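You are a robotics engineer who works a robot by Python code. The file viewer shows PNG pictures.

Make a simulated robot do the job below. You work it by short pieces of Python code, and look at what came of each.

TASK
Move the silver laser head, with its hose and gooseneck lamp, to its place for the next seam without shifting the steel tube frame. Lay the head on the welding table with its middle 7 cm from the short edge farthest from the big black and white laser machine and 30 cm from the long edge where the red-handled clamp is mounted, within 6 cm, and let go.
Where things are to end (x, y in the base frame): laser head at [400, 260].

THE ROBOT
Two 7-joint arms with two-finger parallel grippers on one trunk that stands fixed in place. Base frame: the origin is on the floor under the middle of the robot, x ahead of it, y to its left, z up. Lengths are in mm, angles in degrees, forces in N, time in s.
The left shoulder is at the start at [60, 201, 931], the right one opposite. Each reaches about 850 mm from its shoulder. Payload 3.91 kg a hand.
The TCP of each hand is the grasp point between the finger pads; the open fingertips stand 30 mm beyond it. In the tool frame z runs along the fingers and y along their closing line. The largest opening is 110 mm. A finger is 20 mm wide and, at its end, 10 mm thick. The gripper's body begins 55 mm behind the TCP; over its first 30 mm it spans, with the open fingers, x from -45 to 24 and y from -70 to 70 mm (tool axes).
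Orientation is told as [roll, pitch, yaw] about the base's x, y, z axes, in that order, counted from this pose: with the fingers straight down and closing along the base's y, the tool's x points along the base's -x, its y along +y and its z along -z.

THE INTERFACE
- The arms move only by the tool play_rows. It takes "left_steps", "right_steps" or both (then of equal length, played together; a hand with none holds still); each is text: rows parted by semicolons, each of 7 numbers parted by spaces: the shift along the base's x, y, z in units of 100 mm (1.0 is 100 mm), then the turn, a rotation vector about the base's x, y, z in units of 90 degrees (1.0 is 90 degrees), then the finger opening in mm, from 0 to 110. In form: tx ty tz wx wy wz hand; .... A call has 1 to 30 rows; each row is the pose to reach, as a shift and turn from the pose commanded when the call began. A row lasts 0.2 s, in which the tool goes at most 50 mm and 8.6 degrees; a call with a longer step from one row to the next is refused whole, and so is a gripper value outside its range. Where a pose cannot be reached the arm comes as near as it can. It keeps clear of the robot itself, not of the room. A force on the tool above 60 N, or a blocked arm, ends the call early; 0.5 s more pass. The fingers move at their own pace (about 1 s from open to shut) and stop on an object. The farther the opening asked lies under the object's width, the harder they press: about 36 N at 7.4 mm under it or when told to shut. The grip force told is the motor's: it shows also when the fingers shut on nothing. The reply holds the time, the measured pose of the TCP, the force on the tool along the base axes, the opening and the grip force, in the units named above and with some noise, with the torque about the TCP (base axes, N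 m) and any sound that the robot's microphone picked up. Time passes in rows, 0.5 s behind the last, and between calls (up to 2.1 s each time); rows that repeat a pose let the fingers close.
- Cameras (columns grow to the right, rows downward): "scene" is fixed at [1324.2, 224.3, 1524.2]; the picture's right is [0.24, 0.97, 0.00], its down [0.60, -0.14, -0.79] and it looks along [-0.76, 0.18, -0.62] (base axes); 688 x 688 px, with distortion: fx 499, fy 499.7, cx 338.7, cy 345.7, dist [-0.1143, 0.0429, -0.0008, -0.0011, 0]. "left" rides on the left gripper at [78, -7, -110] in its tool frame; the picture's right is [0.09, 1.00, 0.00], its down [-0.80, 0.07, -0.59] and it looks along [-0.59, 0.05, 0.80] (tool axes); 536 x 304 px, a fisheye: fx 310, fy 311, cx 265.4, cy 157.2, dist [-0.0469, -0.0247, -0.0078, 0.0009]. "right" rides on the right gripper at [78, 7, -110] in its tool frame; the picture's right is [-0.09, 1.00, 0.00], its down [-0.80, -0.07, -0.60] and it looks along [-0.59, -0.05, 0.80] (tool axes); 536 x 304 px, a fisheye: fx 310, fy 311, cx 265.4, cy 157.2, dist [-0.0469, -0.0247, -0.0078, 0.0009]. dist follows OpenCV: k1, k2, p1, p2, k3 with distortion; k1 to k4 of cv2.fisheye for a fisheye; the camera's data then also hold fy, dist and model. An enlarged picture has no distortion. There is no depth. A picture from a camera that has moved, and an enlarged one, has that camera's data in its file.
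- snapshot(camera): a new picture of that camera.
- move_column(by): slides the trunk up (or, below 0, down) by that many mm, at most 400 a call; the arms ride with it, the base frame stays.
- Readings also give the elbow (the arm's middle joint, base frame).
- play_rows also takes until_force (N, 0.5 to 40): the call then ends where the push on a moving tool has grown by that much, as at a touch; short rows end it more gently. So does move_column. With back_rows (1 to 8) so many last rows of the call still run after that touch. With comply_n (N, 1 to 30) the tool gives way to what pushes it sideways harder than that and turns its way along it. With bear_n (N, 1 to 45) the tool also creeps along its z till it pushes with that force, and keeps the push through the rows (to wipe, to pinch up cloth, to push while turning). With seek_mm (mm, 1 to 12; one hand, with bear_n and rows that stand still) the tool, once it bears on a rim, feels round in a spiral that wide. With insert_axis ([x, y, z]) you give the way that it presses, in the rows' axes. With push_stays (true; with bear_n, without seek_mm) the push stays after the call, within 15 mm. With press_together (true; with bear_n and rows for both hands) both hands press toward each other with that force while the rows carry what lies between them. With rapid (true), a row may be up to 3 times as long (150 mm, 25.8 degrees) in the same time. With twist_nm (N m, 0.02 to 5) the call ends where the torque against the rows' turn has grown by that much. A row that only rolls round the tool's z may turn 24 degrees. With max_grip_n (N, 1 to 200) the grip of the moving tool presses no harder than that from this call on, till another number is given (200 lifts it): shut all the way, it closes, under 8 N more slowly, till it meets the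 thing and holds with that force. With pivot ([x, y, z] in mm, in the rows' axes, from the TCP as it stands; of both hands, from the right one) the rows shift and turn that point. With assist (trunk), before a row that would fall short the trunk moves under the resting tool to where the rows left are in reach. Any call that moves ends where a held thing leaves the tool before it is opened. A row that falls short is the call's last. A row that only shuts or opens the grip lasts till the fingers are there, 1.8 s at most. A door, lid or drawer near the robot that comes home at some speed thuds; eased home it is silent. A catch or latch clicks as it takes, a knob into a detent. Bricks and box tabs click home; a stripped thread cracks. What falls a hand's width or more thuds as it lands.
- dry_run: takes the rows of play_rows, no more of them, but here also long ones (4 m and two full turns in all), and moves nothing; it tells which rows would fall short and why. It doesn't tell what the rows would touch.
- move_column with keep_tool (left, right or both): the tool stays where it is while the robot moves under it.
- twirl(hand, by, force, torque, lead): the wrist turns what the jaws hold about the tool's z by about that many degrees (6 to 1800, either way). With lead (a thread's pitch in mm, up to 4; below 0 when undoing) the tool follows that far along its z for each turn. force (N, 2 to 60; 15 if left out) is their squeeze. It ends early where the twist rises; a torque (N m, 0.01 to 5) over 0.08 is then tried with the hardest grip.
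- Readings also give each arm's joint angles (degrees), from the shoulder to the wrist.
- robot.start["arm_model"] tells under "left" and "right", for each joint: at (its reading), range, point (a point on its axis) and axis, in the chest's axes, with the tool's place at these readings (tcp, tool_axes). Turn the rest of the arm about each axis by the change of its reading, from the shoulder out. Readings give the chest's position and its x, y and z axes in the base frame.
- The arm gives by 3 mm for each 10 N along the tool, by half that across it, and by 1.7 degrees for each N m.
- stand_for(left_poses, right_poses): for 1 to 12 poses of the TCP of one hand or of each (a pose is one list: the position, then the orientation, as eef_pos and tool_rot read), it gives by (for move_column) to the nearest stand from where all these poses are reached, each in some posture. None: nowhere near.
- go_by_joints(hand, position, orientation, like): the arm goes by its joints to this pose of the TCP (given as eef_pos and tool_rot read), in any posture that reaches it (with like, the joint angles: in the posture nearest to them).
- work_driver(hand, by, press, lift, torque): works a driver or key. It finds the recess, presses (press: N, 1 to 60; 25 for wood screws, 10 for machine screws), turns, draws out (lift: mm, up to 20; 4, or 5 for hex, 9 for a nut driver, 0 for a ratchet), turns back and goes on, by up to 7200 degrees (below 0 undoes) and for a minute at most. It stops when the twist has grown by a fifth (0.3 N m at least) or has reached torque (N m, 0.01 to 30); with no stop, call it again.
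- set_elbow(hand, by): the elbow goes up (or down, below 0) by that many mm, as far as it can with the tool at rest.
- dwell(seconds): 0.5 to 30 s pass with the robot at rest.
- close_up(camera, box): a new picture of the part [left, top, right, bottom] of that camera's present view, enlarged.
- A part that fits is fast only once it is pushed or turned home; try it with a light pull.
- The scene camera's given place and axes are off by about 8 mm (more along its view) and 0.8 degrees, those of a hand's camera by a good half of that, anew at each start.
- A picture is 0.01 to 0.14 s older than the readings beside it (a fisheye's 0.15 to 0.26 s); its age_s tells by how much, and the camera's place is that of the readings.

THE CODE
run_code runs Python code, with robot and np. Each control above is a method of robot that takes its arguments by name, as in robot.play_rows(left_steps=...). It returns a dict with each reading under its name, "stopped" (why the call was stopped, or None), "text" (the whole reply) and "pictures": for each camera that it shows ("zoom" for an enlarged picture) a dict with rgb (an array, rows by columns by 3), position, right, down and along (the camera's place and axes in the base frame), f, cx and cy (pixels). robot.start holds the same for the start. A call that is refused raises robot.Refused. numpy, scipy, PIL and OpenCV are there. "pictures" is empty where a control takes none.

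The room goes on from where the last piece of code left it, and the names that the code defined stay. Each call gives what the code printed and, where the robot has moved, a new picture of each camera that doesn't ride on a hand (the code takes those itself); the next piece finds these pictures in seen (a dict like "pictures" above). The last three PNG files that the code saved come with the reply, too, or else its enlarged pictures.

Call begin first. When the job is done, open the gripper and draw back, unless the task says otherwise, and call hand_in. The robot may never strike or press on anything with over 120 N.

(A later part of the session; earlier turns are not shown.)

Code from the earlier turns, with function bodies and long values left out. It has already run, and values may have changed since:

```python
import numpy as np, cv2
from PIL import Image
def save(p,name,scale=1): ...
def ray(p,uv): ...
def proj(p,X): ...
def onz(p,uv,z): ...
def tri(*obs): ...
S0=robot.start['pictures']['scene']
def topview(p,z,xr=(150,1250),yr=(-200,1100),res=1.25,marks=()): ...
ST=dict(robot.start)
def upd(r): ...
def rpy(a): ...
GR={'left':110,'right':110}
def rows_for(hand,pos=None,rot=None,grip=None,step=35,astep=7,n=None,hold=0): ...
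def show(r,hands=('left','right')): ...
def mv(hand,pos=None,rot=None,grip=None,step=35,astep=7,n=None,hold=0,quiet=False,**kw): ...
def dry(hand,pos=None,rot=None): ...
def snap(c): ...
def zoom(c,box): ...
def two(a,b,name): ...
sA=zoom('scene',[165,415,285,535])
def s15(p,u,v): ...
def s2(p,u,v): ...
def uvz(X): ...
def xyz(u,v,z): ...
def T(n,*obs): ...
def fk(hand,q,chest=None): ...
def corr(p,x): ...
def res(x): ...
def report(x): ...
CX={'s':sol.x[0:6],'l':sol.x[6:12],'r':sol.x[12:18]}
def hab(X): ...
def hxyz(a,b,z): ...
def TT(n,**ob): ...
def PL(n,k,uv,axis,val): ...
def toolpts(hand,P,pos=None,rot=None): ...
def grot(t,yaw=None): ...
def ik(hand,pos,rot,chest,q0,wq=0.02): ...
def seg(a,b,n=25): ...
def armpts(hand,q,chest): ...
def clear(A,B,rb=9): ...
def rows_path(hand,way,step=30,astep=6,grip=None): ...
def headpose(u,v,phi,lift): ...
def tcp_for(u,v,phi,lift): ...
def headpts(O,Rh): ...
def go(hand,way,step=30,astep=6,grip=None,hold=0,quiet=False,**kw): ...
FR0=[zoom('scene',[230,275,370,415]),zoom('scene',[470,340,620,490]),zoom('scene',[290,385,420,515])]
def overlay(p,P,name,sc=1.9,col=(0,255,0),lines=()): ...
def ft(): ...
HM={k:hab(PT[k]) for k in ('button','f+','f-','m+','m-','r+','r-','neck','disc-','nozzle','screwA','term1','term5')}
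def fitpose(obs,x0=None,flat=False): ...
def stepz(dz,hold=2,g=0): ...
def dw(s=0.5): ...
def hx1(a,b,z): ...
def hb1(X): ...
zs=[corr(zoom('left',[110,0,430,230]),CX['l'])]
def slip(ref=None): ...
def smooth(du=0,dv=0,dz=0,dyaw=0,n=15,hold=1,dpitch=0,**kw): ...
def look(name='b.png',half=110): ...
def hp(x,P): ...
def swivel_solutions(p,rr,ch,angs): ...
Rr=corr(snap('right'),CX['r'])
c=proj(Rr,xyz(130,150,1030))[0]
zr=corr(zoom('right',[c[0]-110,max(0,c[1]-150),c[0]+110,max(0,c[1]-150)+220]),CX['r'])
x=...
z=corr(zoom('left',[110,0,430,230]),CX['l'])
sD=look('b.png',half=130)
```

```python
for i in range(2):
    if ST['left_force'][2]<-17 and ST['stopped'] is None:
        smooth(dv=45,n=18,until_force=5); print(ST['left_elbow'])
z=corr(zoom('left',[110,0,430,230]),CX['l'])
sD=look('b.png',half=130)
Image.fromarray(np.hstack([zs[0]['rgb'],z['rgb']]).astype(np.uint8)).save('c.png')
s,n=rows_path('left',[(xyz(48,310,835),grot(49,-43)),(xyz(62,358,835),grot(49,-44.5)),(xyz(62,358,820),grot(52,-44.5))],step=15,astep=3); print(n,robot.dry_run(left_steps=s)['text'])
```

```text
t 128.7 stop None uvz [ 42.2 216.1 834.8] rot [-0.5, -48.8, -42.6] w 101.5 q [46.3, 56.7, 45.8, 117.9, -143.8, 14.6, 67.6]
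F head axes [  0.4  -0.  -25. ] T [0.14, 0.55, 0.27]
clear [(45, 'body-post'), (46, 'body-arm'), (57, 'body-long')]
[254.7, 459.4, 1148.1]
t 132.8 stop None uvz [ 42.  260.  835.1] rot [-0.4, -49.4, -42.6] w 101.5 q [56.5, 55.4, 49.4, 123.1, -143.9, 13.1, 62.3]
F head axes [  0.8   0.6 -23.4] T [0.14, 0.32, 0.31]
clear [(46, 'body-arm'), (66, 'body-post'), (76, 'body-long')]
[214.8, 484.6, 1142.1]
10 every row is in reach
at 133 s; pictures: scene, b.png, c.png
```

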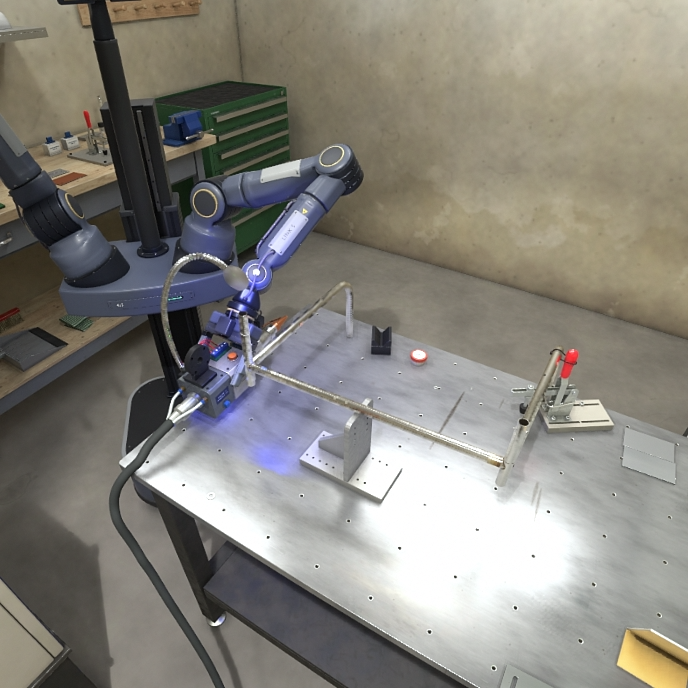

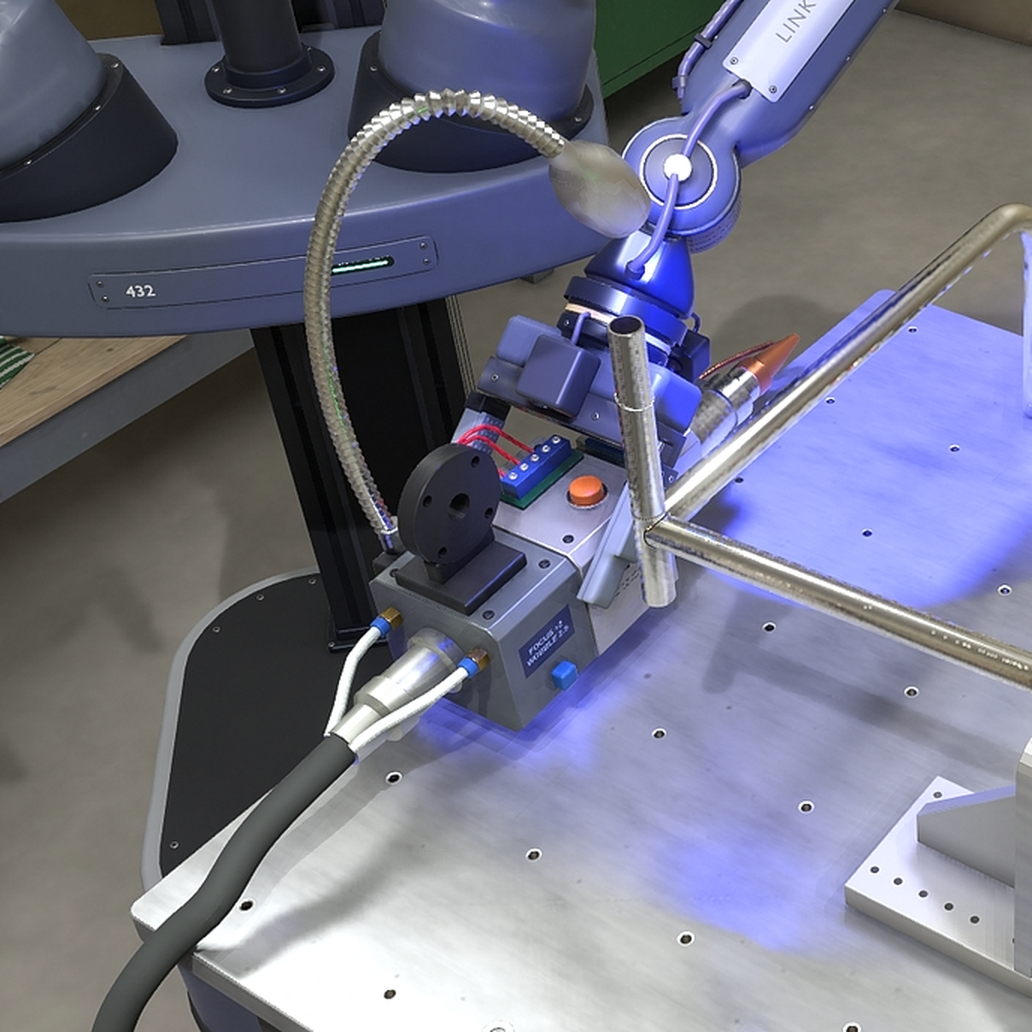

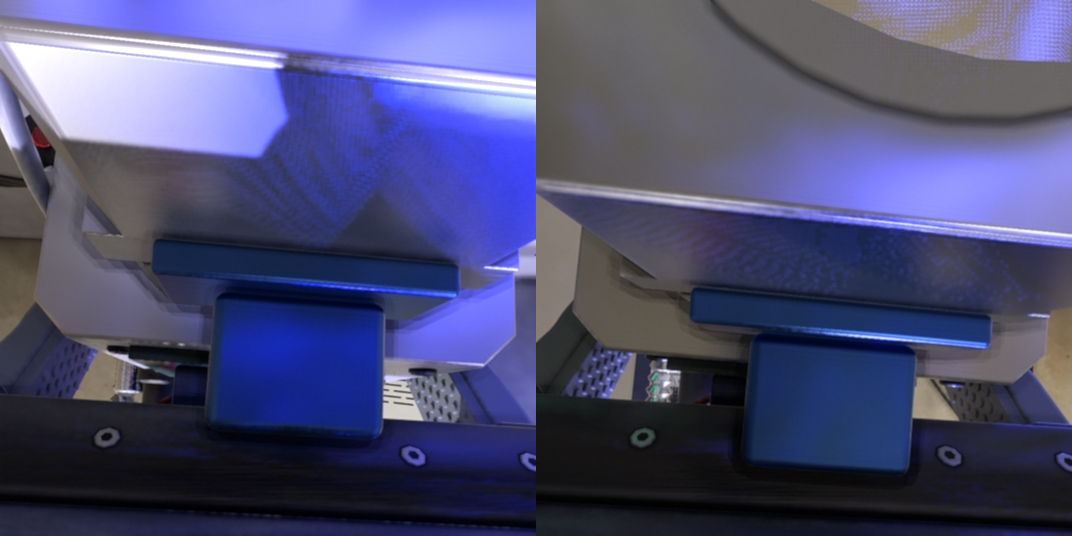

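```python
smooth(du=7,dv=50,n=18,until_force=5); print(ST['left_elbow'])
if ST['left_force'][2]<-17 and ST['stopped'] is None:
    smooth(du=11,dv=48,dyaw=-1.5,dpitch=-2,n=18,until_force=5); print(ST['left_elbow'])
z=corr(zoom('left',[110,0,430,230]),CX['l'])
sD=look('b.png',half=100)
Rr=corr(snap('right'),CX['r']); c=proj(Rr,xyz(60,380,820))[0]; print(c); save(Rr,'a.png',2)
```

```text
t 136.8 stop None uvz [ 49.9 310.6 835.1] rot [-0.8, -50.0, -42.5] w 101.5 q [67.2, 52.1, 50.8, 126.1, -143.6, 6.7, 56.6]
F head axes [  2.7   1.2 -23.6] T [0.07, -0.0, 0.28]
clear [(38, 'body-arm'), (78, 'wrist-arm'), (80, 'neck-arm')]
[162.3, 502.6, 1153.5]
t 140.8 stop None uvz [ 59.  357.  835.7] rot [-0.3, -51.9, -44.0] w 101.5 q [76.7, 48.8, 50.2, 126.2, -145.3, -3.8, 51.6]
F head axes [  3.3   0.8 -23.1] T [-0.01, -0.05, 0.31]
clear [(27, 'body-arm'), (62, 'wrist-arm'), (67, 'neck-arm')]
[118.1, 508.7, 1167.4]
[412.3  89.1]
at 141 s; pictures: scene, b.png, a.png
```

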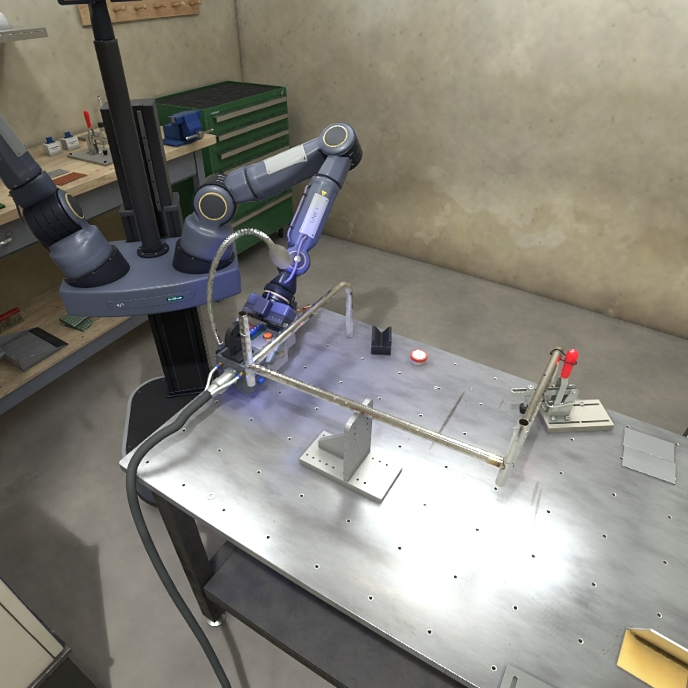

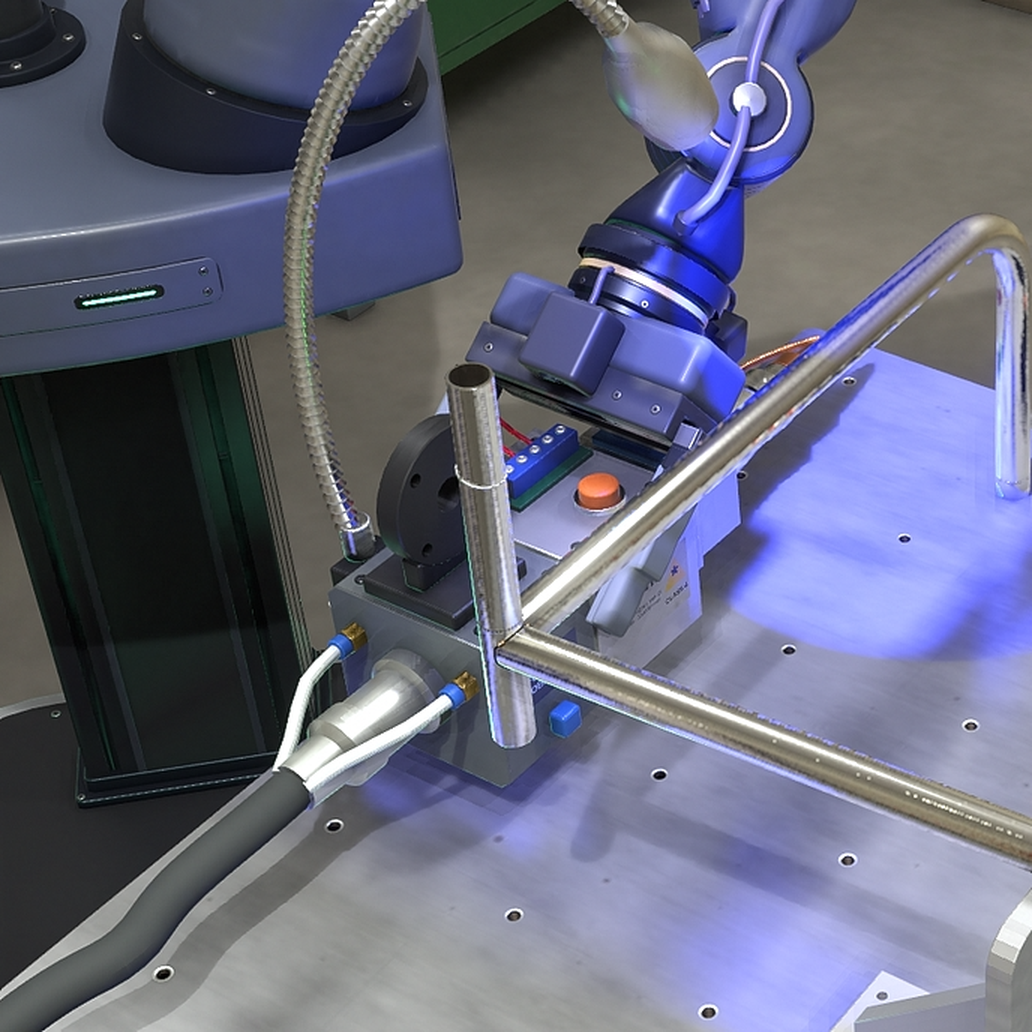

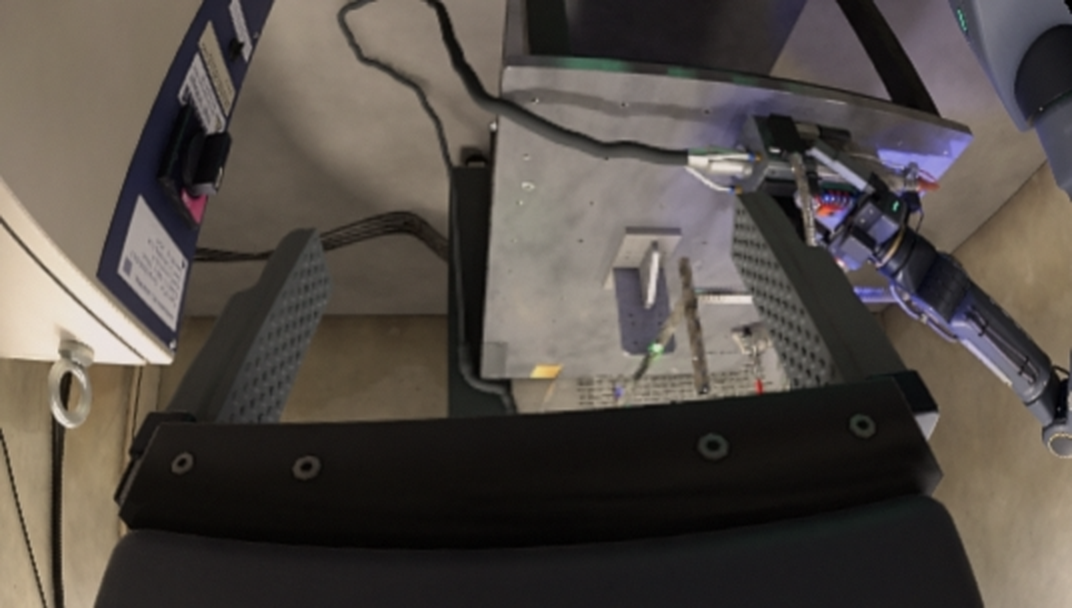

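```python
smooth(du=2,dv=10,n=8,until_force=5)
smooth(dv=-9,dz=-6,dpitch=-0.7,n=10,until_force=6)
for i in range(10):
    if ST['left_force'][2]>-3: break
    r=smooth(dz=-3,n=4,hold=2)
    print(r.get('left_mean force'))
sD=look('b.png',half=100)
z=corr(zoom('left',[110,0,430,230]),CX['l'])
Image.fromarray(np.hstack([zs[0]['rgb'],z['rgb']]).astype(np.uint8)).save('c.png')
```

```text
t 142.9 stop None uvz [ 62.3 367.7 836.5] rot [-0.3, -51.9, -44.0] w 101.5 q [78.4, 47.8, 49.7, 126.2, -145.4, -5.8, 50.8]
F head axes [  4.5   1.2 -23. ] T [-0.0, -0.1, 0.3]
clear [(25, 'body-arm'), (60, 'wrist-arm'), (65, 'neck-arm')]
t 145.5 stop None uvz [ 63.4 359.1 831.6] rot [-0.7, -52.1, -43.8] w 101.4 q [76.9, 49.9, 49.3, 125.3, -145.1, -4.4, 50.2]
F head axes [  2.7   1.1 -23.1] T [0.07, 0.19, 0.32]
clear [(27, 'body-arm'), (55, 'wrist-arm'), (64, 'neck-arm')]
t 146.8 stop None uvz [ 62.  358.  829.8] rot [-0.8, -52.1, -43.8] w 101.4 q [76.7, 49.9, 49.1, 125.3, -143.4, -4.4, 48.5]
F head axes [  3.7   0.6 -17.8] T [0.01, 0.25, 0.36]
clear [(27, 'body-arm'), (55, 'wrist-arm'), (64, 'neck-arm')]
[3.69, -1.79, -16.8]
t 148.1 stop None uvz [ 63.5 356.8 828.2] rot [-1.1, -52.1, -43.5] w 101.4 q [76.7, 50.5, 49.0, 125.2, -143.3, -4.3, 48.3]
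F head axes [  3.9   1.6 -11.8] T [-0.11, 0.24, 0.4]
clear [(28, 'body-arm'), (54, 'wrist-arm'), (64, 'neck-arm')]
[4.13, -1.0, -11.05]
t 149.4 stop None uvz [ 61.7 357.4 825.1] rot [-1.3, -52.4, -43.4] w 101.4 q [76.6, 51.0, 48.7, 124.9, -143.3, -4.3, 48.0]
F head axes [ 5.1 -0.6 -9. ] T [-0.19, 0.3, 0.43]
clear [(29, 'body-arm'), (52, 'wrist-arm'), (64, 'neck-arm')]
[3.17, -2.59, -9.49]
t 150.7 stop None uvz [ 61.6 358.1 824.1] rot [-1.4, -52.3, -43.2] w 101.4 q [76.7, 51.5, 48.7, 124.8, -143.4, -4.2, 47.7]
F head axes [ 5.8  1.1 -7. ] T [-0.21, 0.2, 0.39]
clear [(30, 'body-arm'), (51, 'wrist-arm'), (64, 'neck-arm')]
[4.77, -3.4, -7.11]
t 152.0 stop None uvz [ 62.2 358.2 823.4] rot [-1.4, -52.5, -43.5] w 101.4 q [76.8, 51.8, 48.6, 124.6, -143.5, -4.3, 47.3]
F head axes [ 6.9  1.  -2.9] T [-0.21, 0.27, 0.37]
clear [(31, 'body-arm'), (50, 'wrist-arm'), (64, 'neck-arm')]
[6.06, -3.94, -2.6]
at 152 s; pictures: scene, b.png, c.png
```

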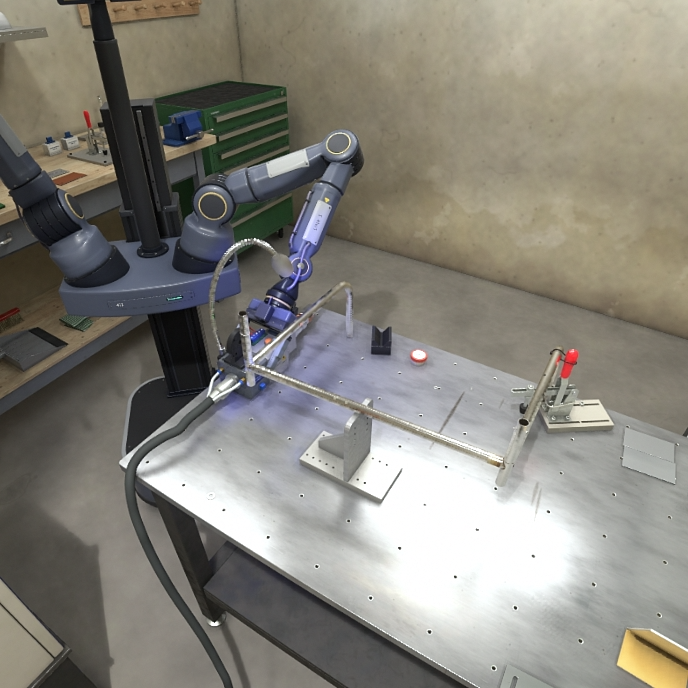

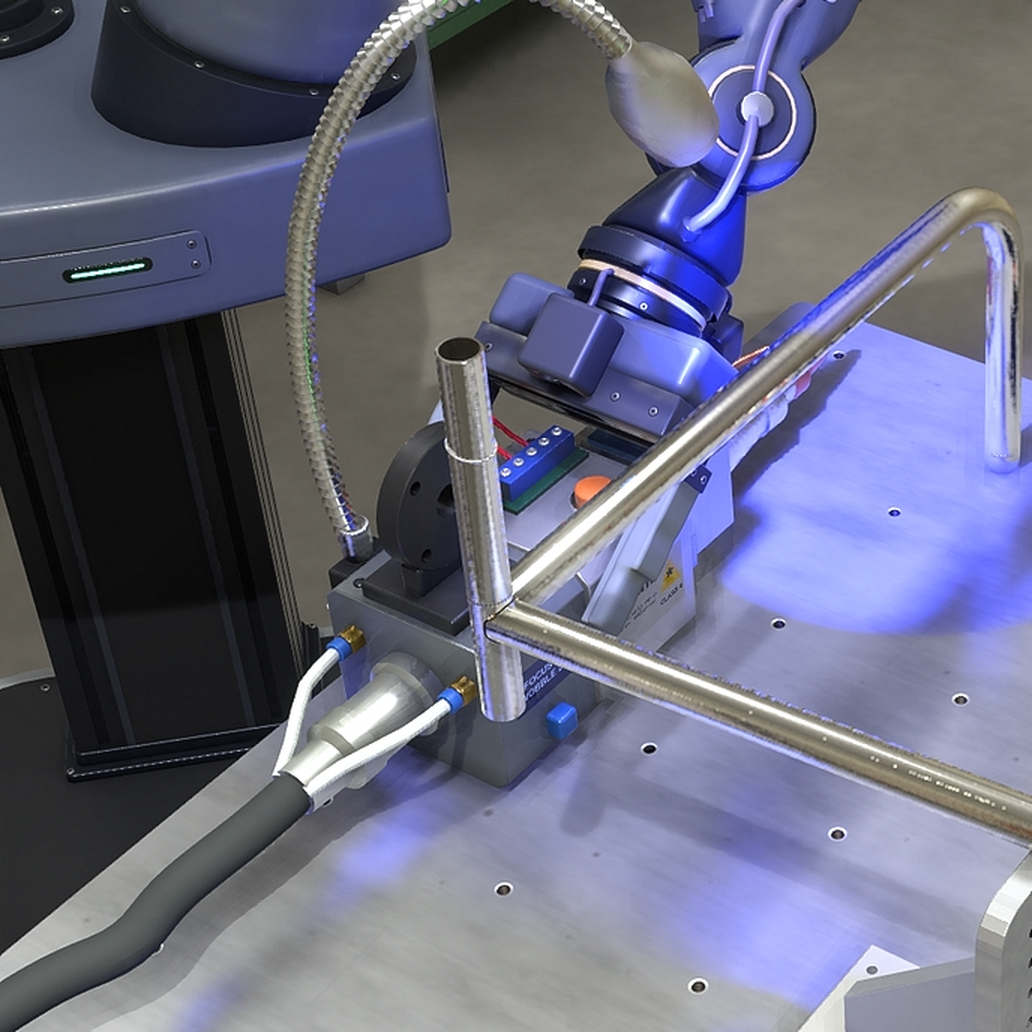

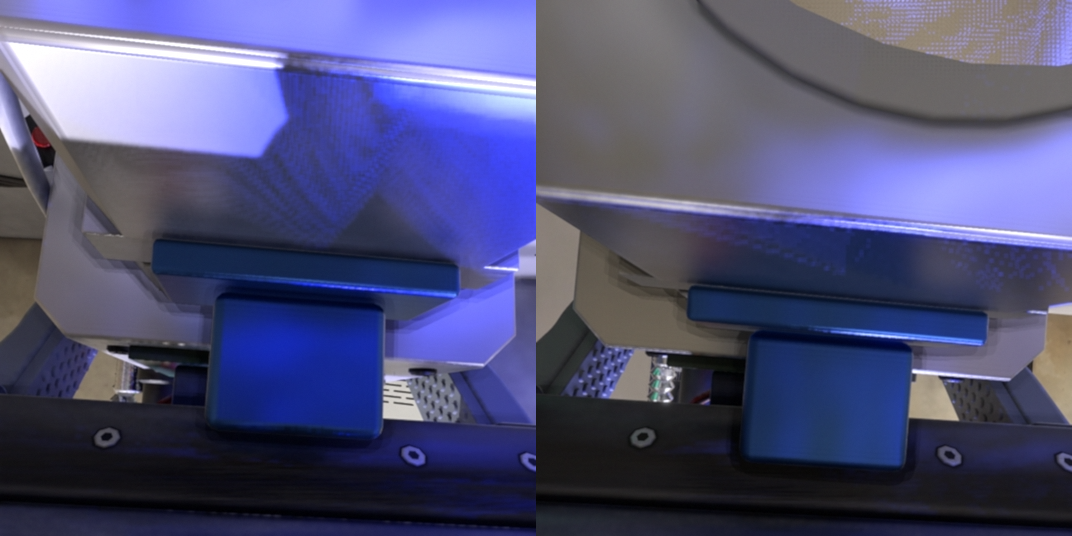

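```python
smooth(dv=-2,dz=-0.7,n=3,hold=2)
r=upd(robot.play_rows(left_steps='0 0 0 0 0 0 110; 0 0 0 0 0 0 110; 0 0 0 0 0 0 110')); GR['left']=110; show(r,('left',)); ft()
sD=look('b.png',half=100)
z=corr(zoom('left',[110,0,430,230]),CX['l'])
Image.fromarray(np.hstack([zs[0]['rgb'],z['rgb']]).astype(np.uint8)).save('c.png')
```

```text
t 153.3 stop None uvz [ 62.1 358.5 823.4] rot [-1.3, -52.4, -43.5] w 101.4 q [76.7, 51.8, 48.5, 124.6, -143.4, -4.3, 47.3]
F head axes [-0.2  1.3  5.3] T [-0.26, 0.25, 0.27]
clear [(31, 'body-arm'), (51, 'wrist-arm'), (65, 'neck-arm')]
t 156.1 stopped None
left pos [416.1, 246.4, 823.1] rot [-0.3, -51.5, -44.1] F [0.3, -1.0, 1.1] T [0.01, 0.01, 0.04] w 109.9 gf 0.1 
   q [76.1, 51.1, 48.1, 124.7, -142.6, -3.5, 46.9] elbow [124.9, 514.6, 1152.9]
  | left joints allow a turn about the tool's z of: [240.0, -160.0]
  | chest position: [1.4, 0.8, 1042.7]
F head axes [ 0.9 -0.5  1.1] T [0.0, 0.01, 0.04]
at 156 s; pictures: scene, b.png, c.png
```

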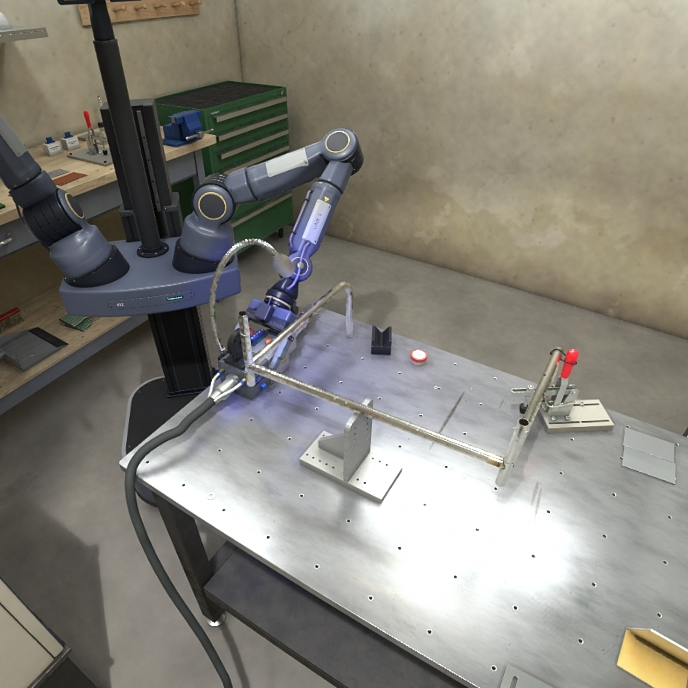

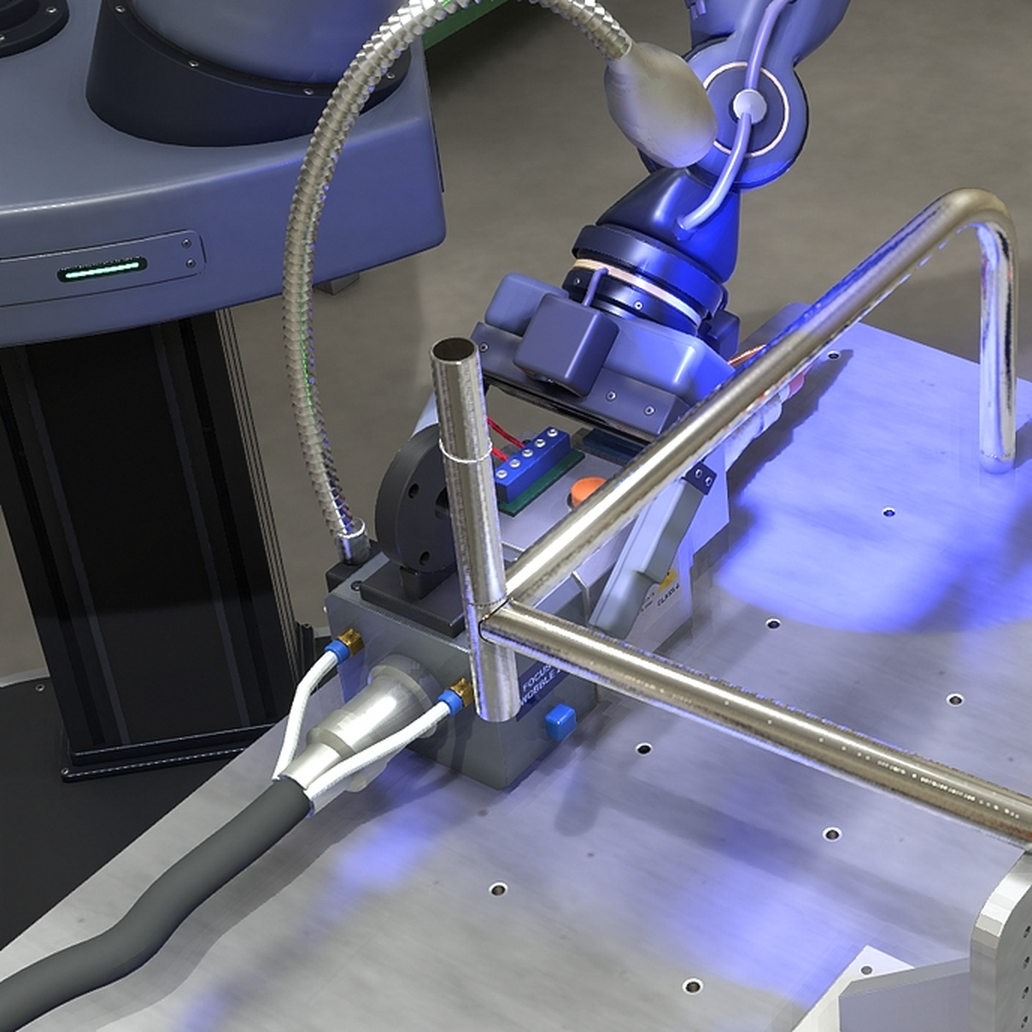

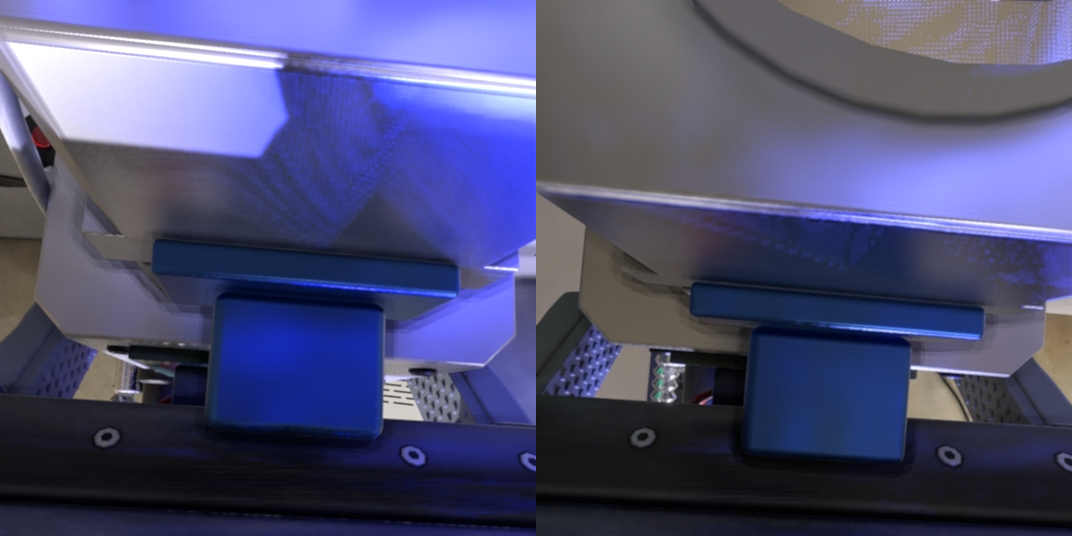

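```python
s,n=rows_path('left',[(xyz(59,395,858),grot(51.5,-44.1)),(xyz(40,460,925),grot(51.5,-44.1)),(xyz(0,480,1060),grot(40,-44.1))],step=15,astep=3); print(n,robot.dry_run(left_steps=s)['text'])
smooth(du=-1,dv=32,dz=33,n=14,until_force=4); print(ST['left_elbow'])
if ST['stopped'] is None:
    smooth(du=-3,dv=35,dz=38,n=14,until_force=4); print(ST['left_elbow'])
sD=look('b.png',half=100)
```

```text
21 every row is in reach
t 157.0 stop stopped in row 2 (left hand): the force on the tool changed by as much as was asked; the commanded pose now lies on the row's line, as far along as the tool got uvz [ 63.3 359.5 823.1] rot [-0.3, -51.5, -44.1] w 109.9 q [76.0, 51.0, 48.0, 124.7, -142.3, -3.7, 46.6]
F head axes [-0.1 -0.3 -0.2] T [0.01, 0.06, -0.02]
clear [(30, 'body-arm'), (52, 'wrist-arm'), (64, 'neck-arm')]
[126.2, 514.9, 1154.6]
at 157 s; pictures: scene, b.png
```

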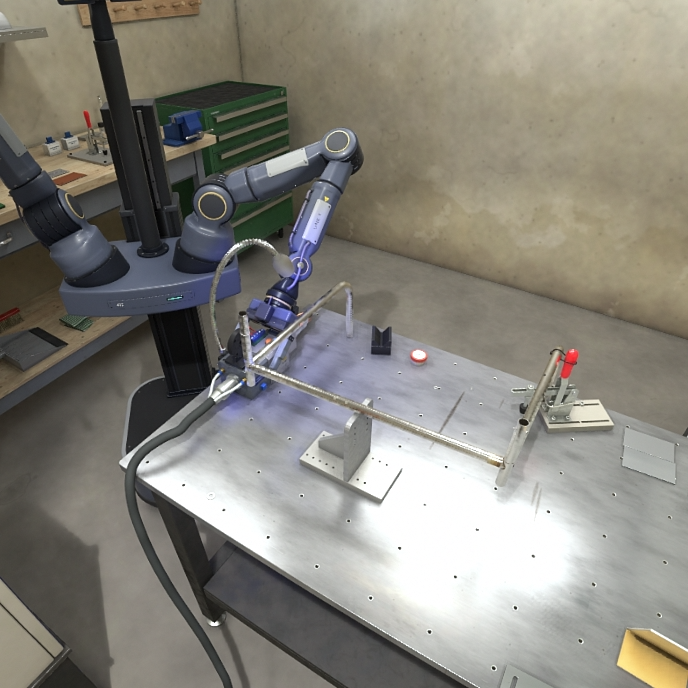

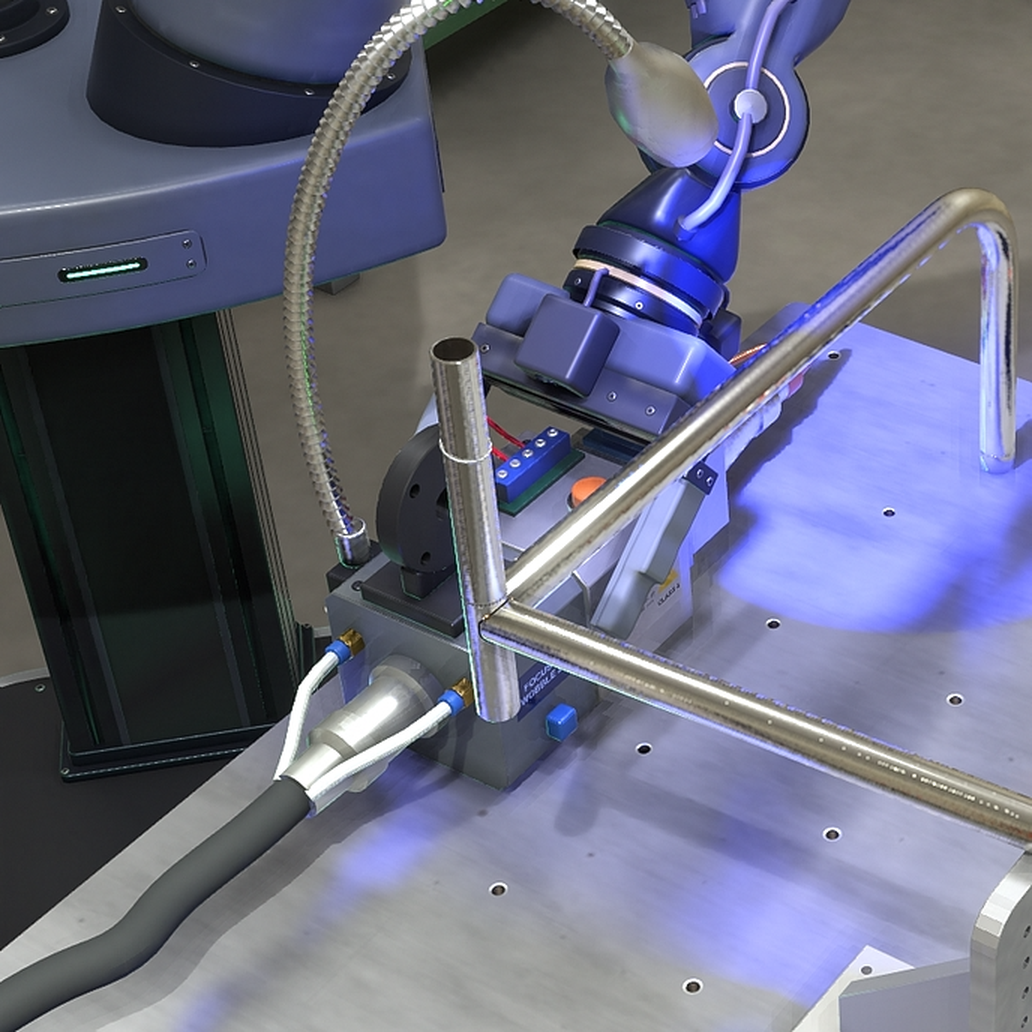

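```python
smooth(dz=9,n=5,until_force=6)
if ST['stopped'] is None:
    smooth(du=-1,dv=32,dz=30,n=14,until_force=5); print(ST['left_elbow'])
if ST['stopped'] is None:
    smooth(du=-3,dv=35,dz=36,n=14,until_force=5); print(ST['left_elbow'])
sD=look('b.png',half=100)
```

```text
t 158.4 stop None uvz [ 64.2 358.8 830.4] rot [-0.4, -51.8, -44.1] w 109.9 q [75.9, 49.3, 48.5, 125.1, -141.5, -4.5, 47.1]
F head axes [-0.7  0.7  0. ] T [0.02, 0.02, -0.03]
clear [(26, 'body-arm'), (55, 'wrist-arm'), (64, 'neck-arm')]
t 161.6 stop None uvz [ 62.9 391.3 860.2] rot [-0.2, -51.6, -44.1] w 109.9 q [81.3, 39.5, 49.2, 127.6, -139.9, -13.2, 47.6]
F head axes [ 0.3 -0.6  0. ] T [0.04, 0.02, 0.05]
clear [(22, 'body-arm'), (64, 'neck-arm'), (73, 'wrist-arm')]
[90.3, 490.0, 1214.6]
t 164.7 stop None uvz [ 59.1 426.5 896.4] rot [-0.4, -51.7, -44.2] w 109.9 q [88.8, 27.7, 50.9, 129.4, -138.4, -24.9, 48.2]
F head axes [0.6 0.7 0.7] T [0.0, 0.03, 0.03]
clear [(25, 'body-arm'), (73, 'body-leg'), (74, 'neck-arm')]
[61.8, 453.3, 1269.8]
at 165 s; pictures: scene, b.png
```

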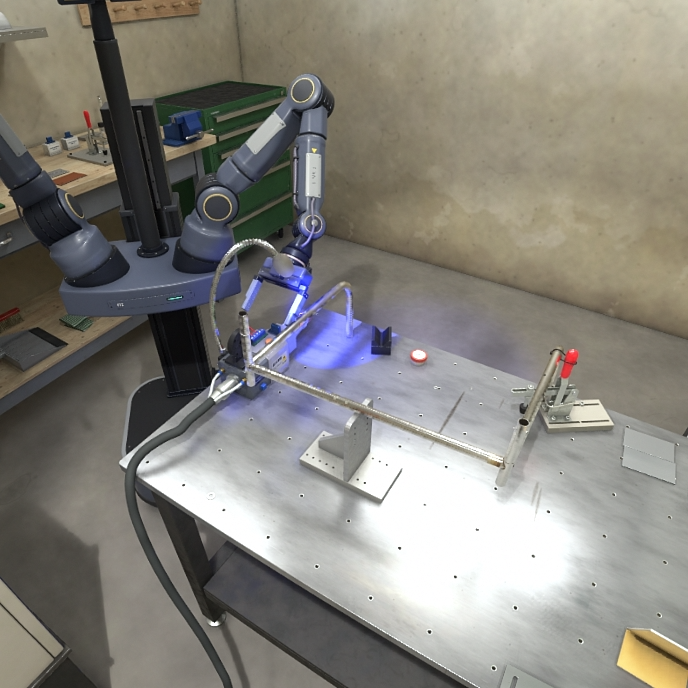

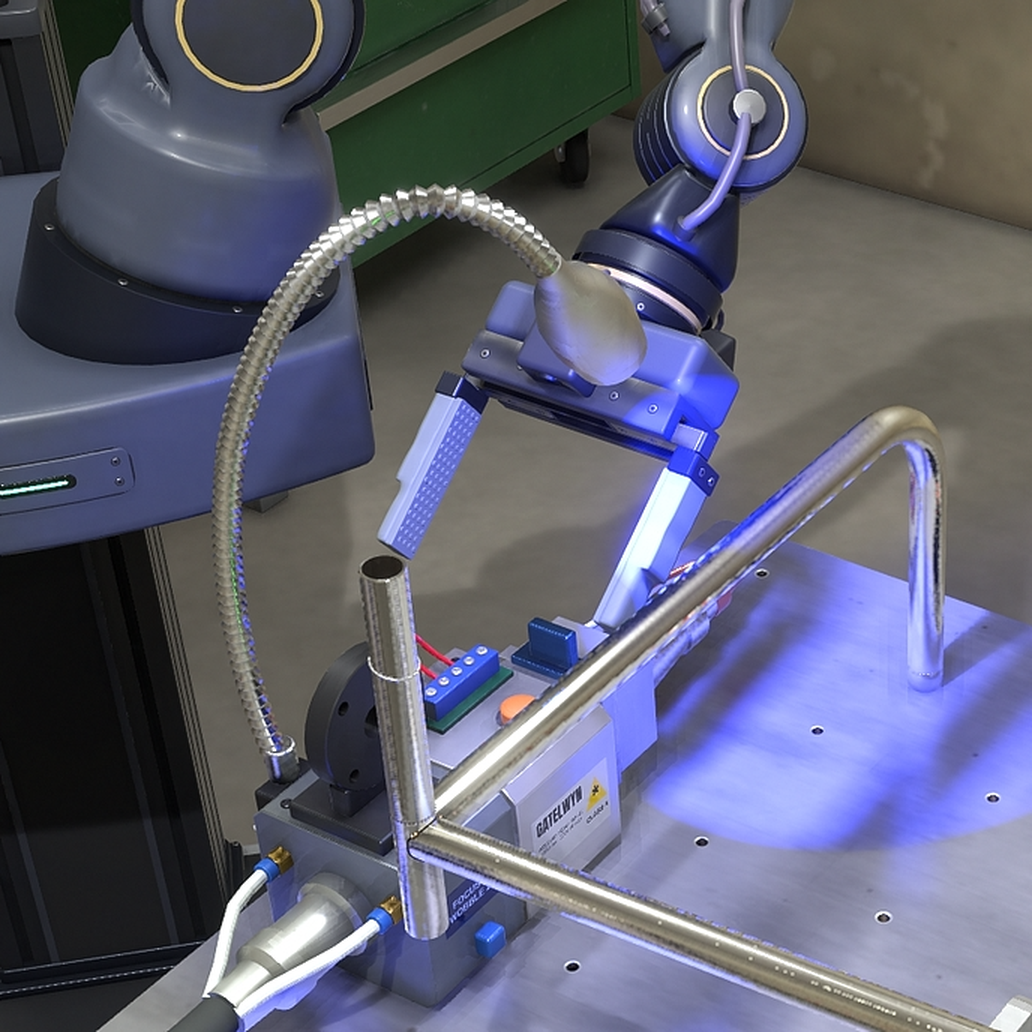

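```python
way=[(xyz(45,495,965),grot(51.5,-44.1)),(xyz(40,560,1110),grot(30,-44.1))]
s,n=rows_path('left',way,step=12,astep=3); print(n,robot.dry_run(left_steps=s)['text'])
go('left',way[:1],step=8,until_force=6)
if ST['stopped'] is None: go('left',way[1:],step=10,astep=2,hold=3,until_force=6)
upd(robot.dwell(seconds=2))
sG=corr(zoom('scene',[190,280,330,420]),CX['s']); save(sG,'a.png',1.5)
L9=corr(snap('left'),CX['l']); zl9=corr(zoom('left',[150,0,390,220]),CX['l']); save(zl9,'b.png',1.9)
Rr=corr(snap('right'),CX['r']); c=proj(Rr,xyz(60,400,820))[0]
zr9=corr(zoom('right',[c[0]-80,max(0,c[1]-80),c[0]+80,max(0,c[1]-80)+160]),CX['r']); save(zr9,'c.png',1.9)
```

```text
23 every row is in reach
t 169.0 stopped None
left pos [308.7, 330.0, 964.1] rot [0.3, -51.3, -44.0] F [0.2, 0.4, 0.1] T [-0.01, 0.03, 0.0] w 109.9 gf 0.0 
   q [106.9, 3.2, 50.7, 129.5, -132.6, -54.3, 42.4] elbow [52.7, 334.5, 1351.2]
  | left joints allow a turn about the tool's z of: [220.0, -130.0]
  | chest position: [1.0, 0.7, 1042.7]
clear [(69, 'body-arm'), (82, 'body-leg'), (121, 'neck-arm')]
t 176.2 stopped None
left pos [259.6, 372.2, 1112.6] rot [-0.2, -30.0, -44.2] F [0.4, -0.6, -0.8] T [0.04, -0.02, 0.03] w 109.9 gf 0.1 
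   q [110.1, -30.4, 34.8, 111.0, -142.4, -91.6, 55.5] elbow [115.6, 149.5, 1370.2]
  | left joints allow a turn about the tool's z of: [250.0, -120.0]
  | chest position: [1.2, 0.5, 1043.1]
clear [(208, 'body-arm'), (215, 'body-leg'), (263, 'neck-arm')]
at 178 s; pictures: scene, a.png, b.png, c.png
```

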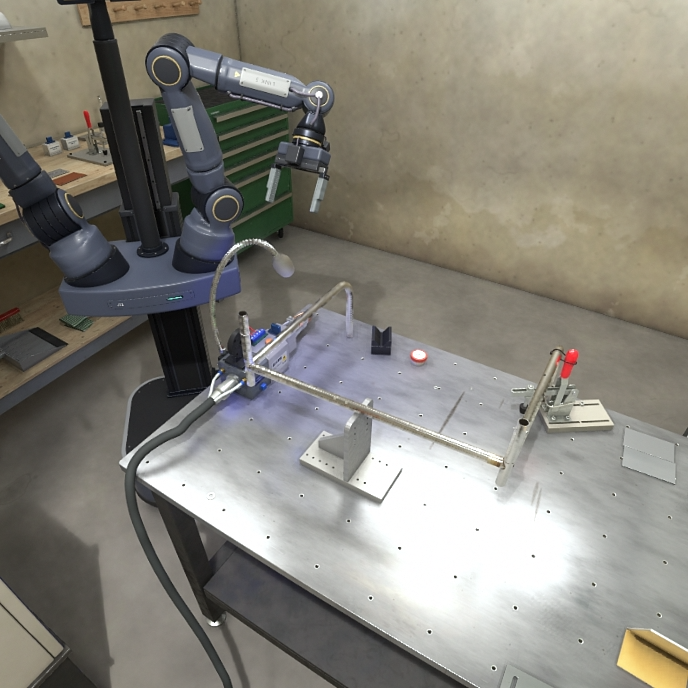

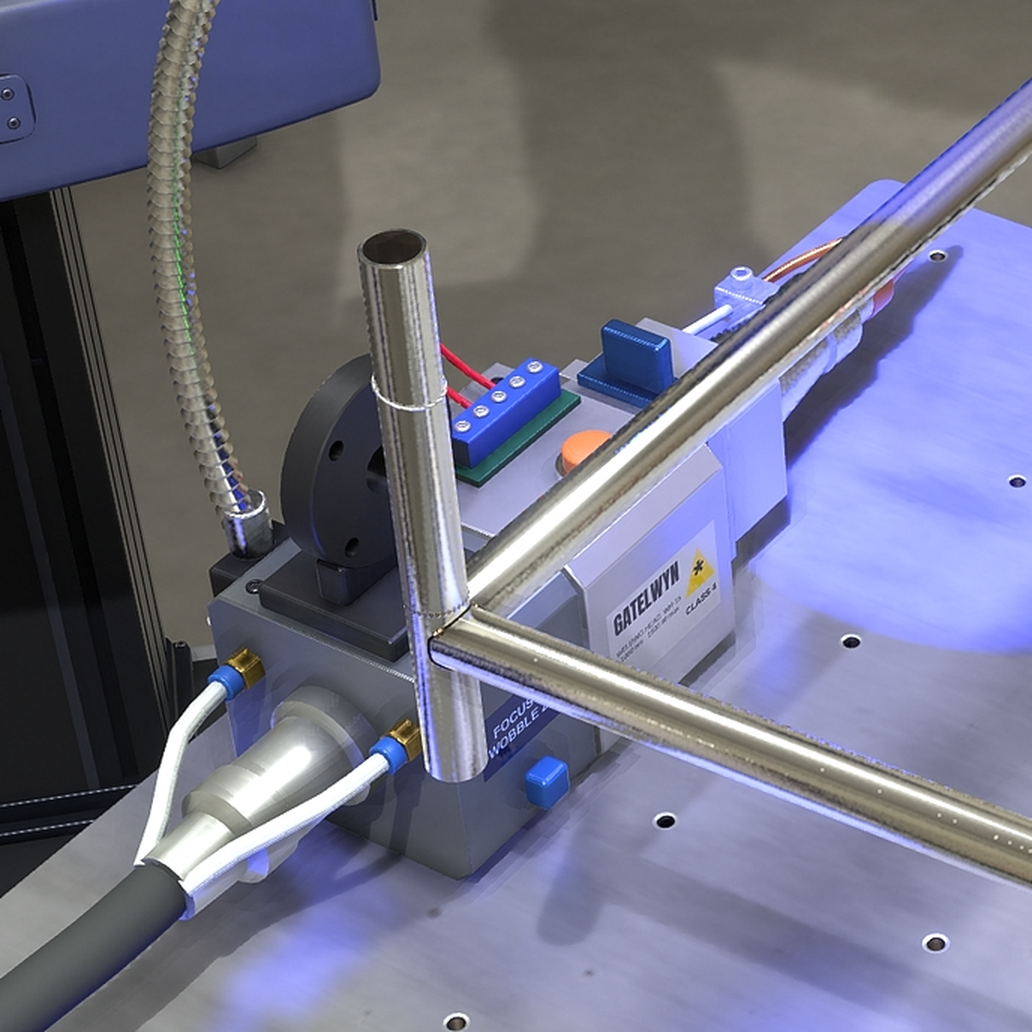

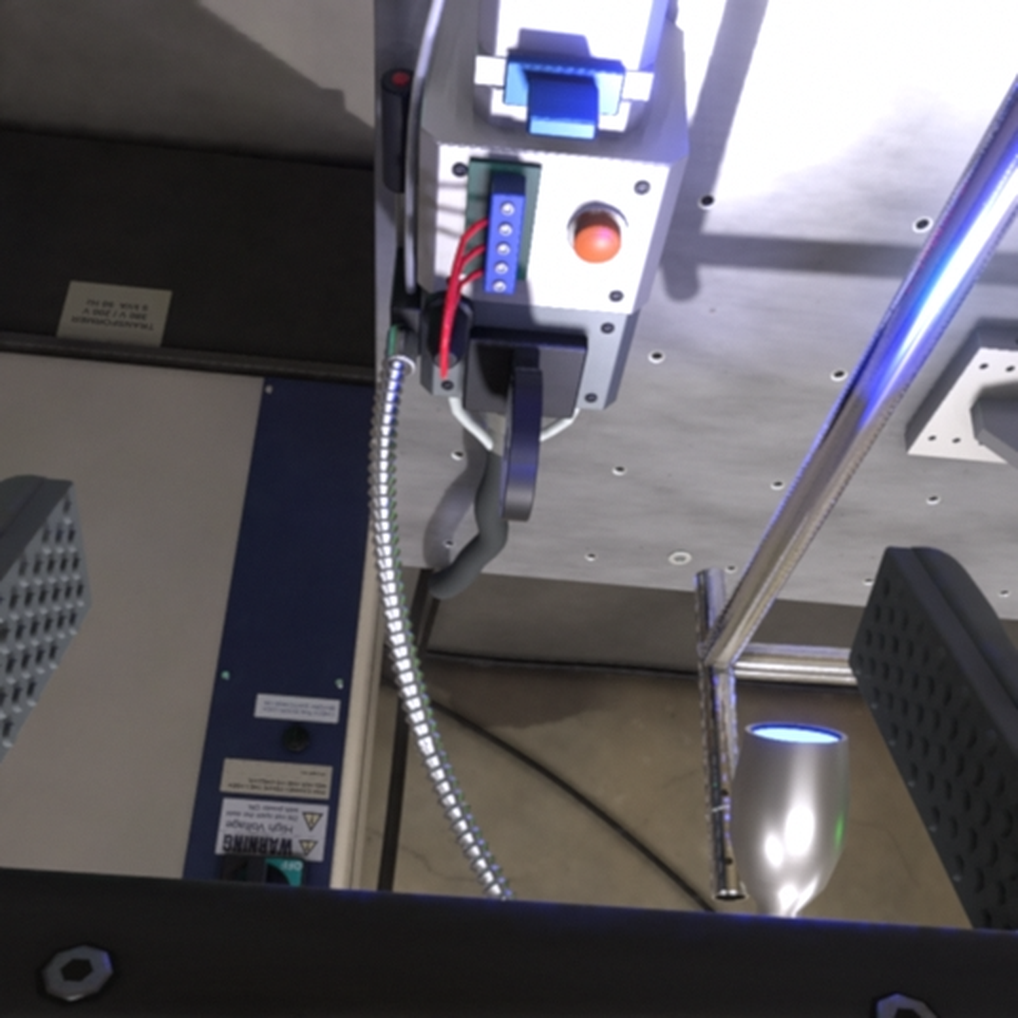

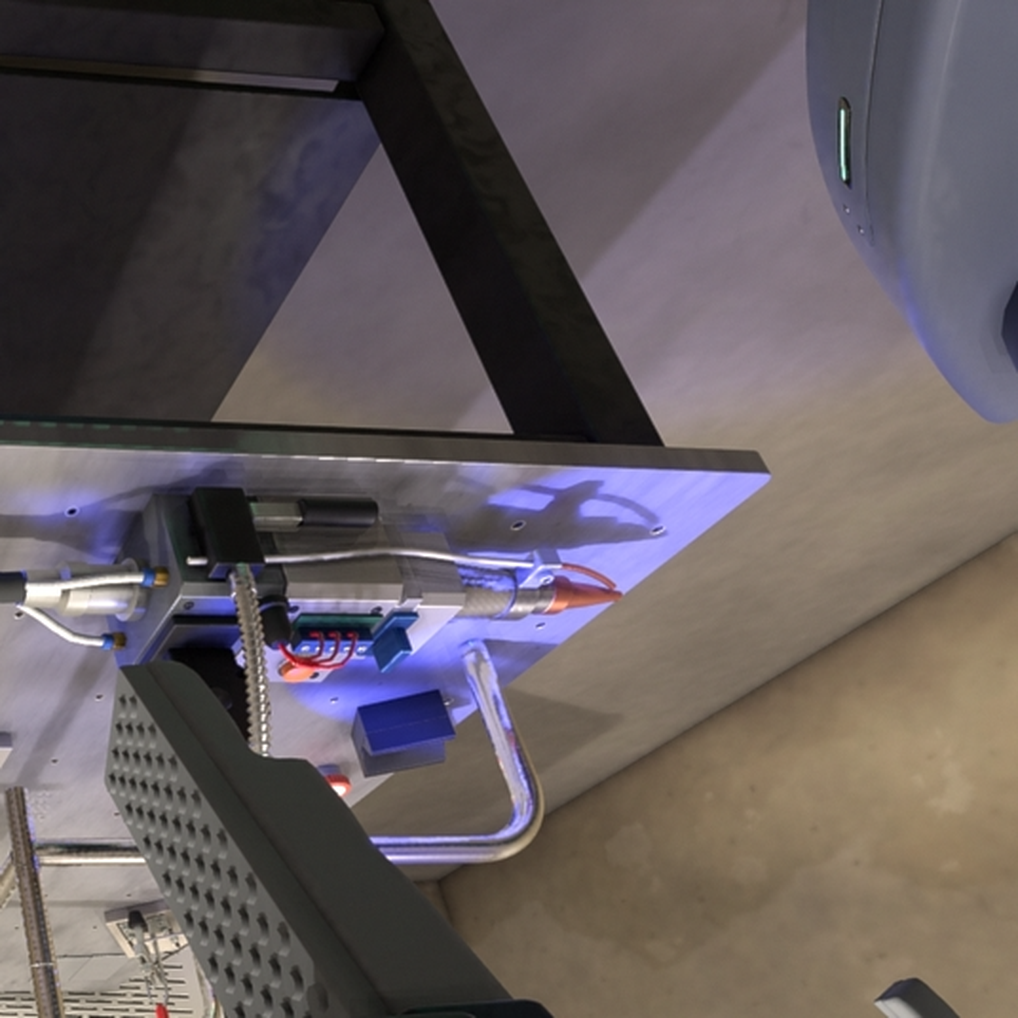

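```python
x=fitpose([(sG,1.5,{'term1':(535,367),'term5':(462,427),'r-':(253,587),'screwA':(741,274)}),
 (zl9,1.9,{'f-':(460,170),'f+':(642,187),'m+':(616,296),'r+':(591,397),'r-':(447,385),'term1':(508,208),'term5':(500,286)}),
 (zr9,1.9,{'nozzle':(621,596),'r-':(188,604),'screwA':(547,577)})],x0=[400,260,0,0,0,-44])
for n,P in dict(silver_body=[0,0,790],overall_len_mid=[-25,0,790],mass=[20,0,790]).items():
    X=hp(x,P); print(n,X,'uv',uvz(X)[:2],'off target',np.linalg.norm(X[:2]-[400,260]).round(1))
far=onz(corr(S0,CX['s']),(688,437),749); print('far long edge v',uvz(far)[1],'short edge u',uvz(onz(zl9,(377/1.9,150/1.9),749))[0])
upd(robot.dwell(seconds=5))
sG2=corr(zoom('scene',[190,280,330,420]),CX['s'])
FR1=[zoom('scene',[230,275,370,415]),zoom('scene',[470,340,620,490]),zoom('scene',[290,385,420,515])]
sA2=zoom('scene',[165,415,285,535])
def tm(a,b,x,y,h=25):
    g=lambda p:cv2.cvtColor(p['rgb'].astype(np.uint8),cv2.COLOR_RGB2GRAY).astype(np.float32)
    A,B=g(a),g(b); x=int(x);y=int(y); t=A[y-h:y+h,x-h:x+h]; y0=max(0,y-h-20); x0=max(0,x-h-20)
    m=cv2.matchTemplate(B[y0:y+h+20,x0:x+h+20],t,cv2.TM_CCOEFF_NORMED); _,mx,_,l=cv2.minMaxLoc(m); return (l[0]+x0+h-x,l[1]+y0+h-y,round(mx,2))
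print('head drift',tm(sG,sG2,500/1.5,396/1.5))
print('post top',tm(FR0[0],FR1[0],63,189,22),'bend',tm(FR0[0],FR1[0],570,55),'foot',tm(FR0[0],FR1[0],586,298),'washer',tm(sA,sA2,268,457,30))
print('far end',tm(FR0[1],FR1[1],250,380),tm(FR0[1],FR1[1],400,55),'stand',tm(FR0[2],FR1[2],380,120))
Image.fromarray(np.vstack([np.hstack([p['rgb'] for p in FR0]),np.hstack([p['rgb'] for p in FR1])]).astype(np.uint8)).resize((1548,1032),Image.LANCZOS).save('a.png')
```

```text
pose [408.8 259.1   0.6  -0.    0.5 -43.5] uv [ 66.7 373.4] rms 1.46
silver_body [409.1 258.8 790.6] uv [ 66.7 373.1] off target 9.1
overall_len_mid [390.9 276.  790.8] uv [ 65.8 398.1] off target 18.4
mass [423.6 245.1 790.4] uv [ 67.4 353.1] off target 27.9
far long edge v 672.8857953309292 short edge u -2.1437071225077715
head drift (0, 0, 1.0)
post top (0, 0, 0.98) bend (0, 0, 0.9) foot (-14, -1, 0.56) washer (0, 0, 0.84)
far end (0, 0, 1.0) (0, 0, 1.0) stand (0, 0, 0.98)
at 183 s; pictures: scene, a.png
```

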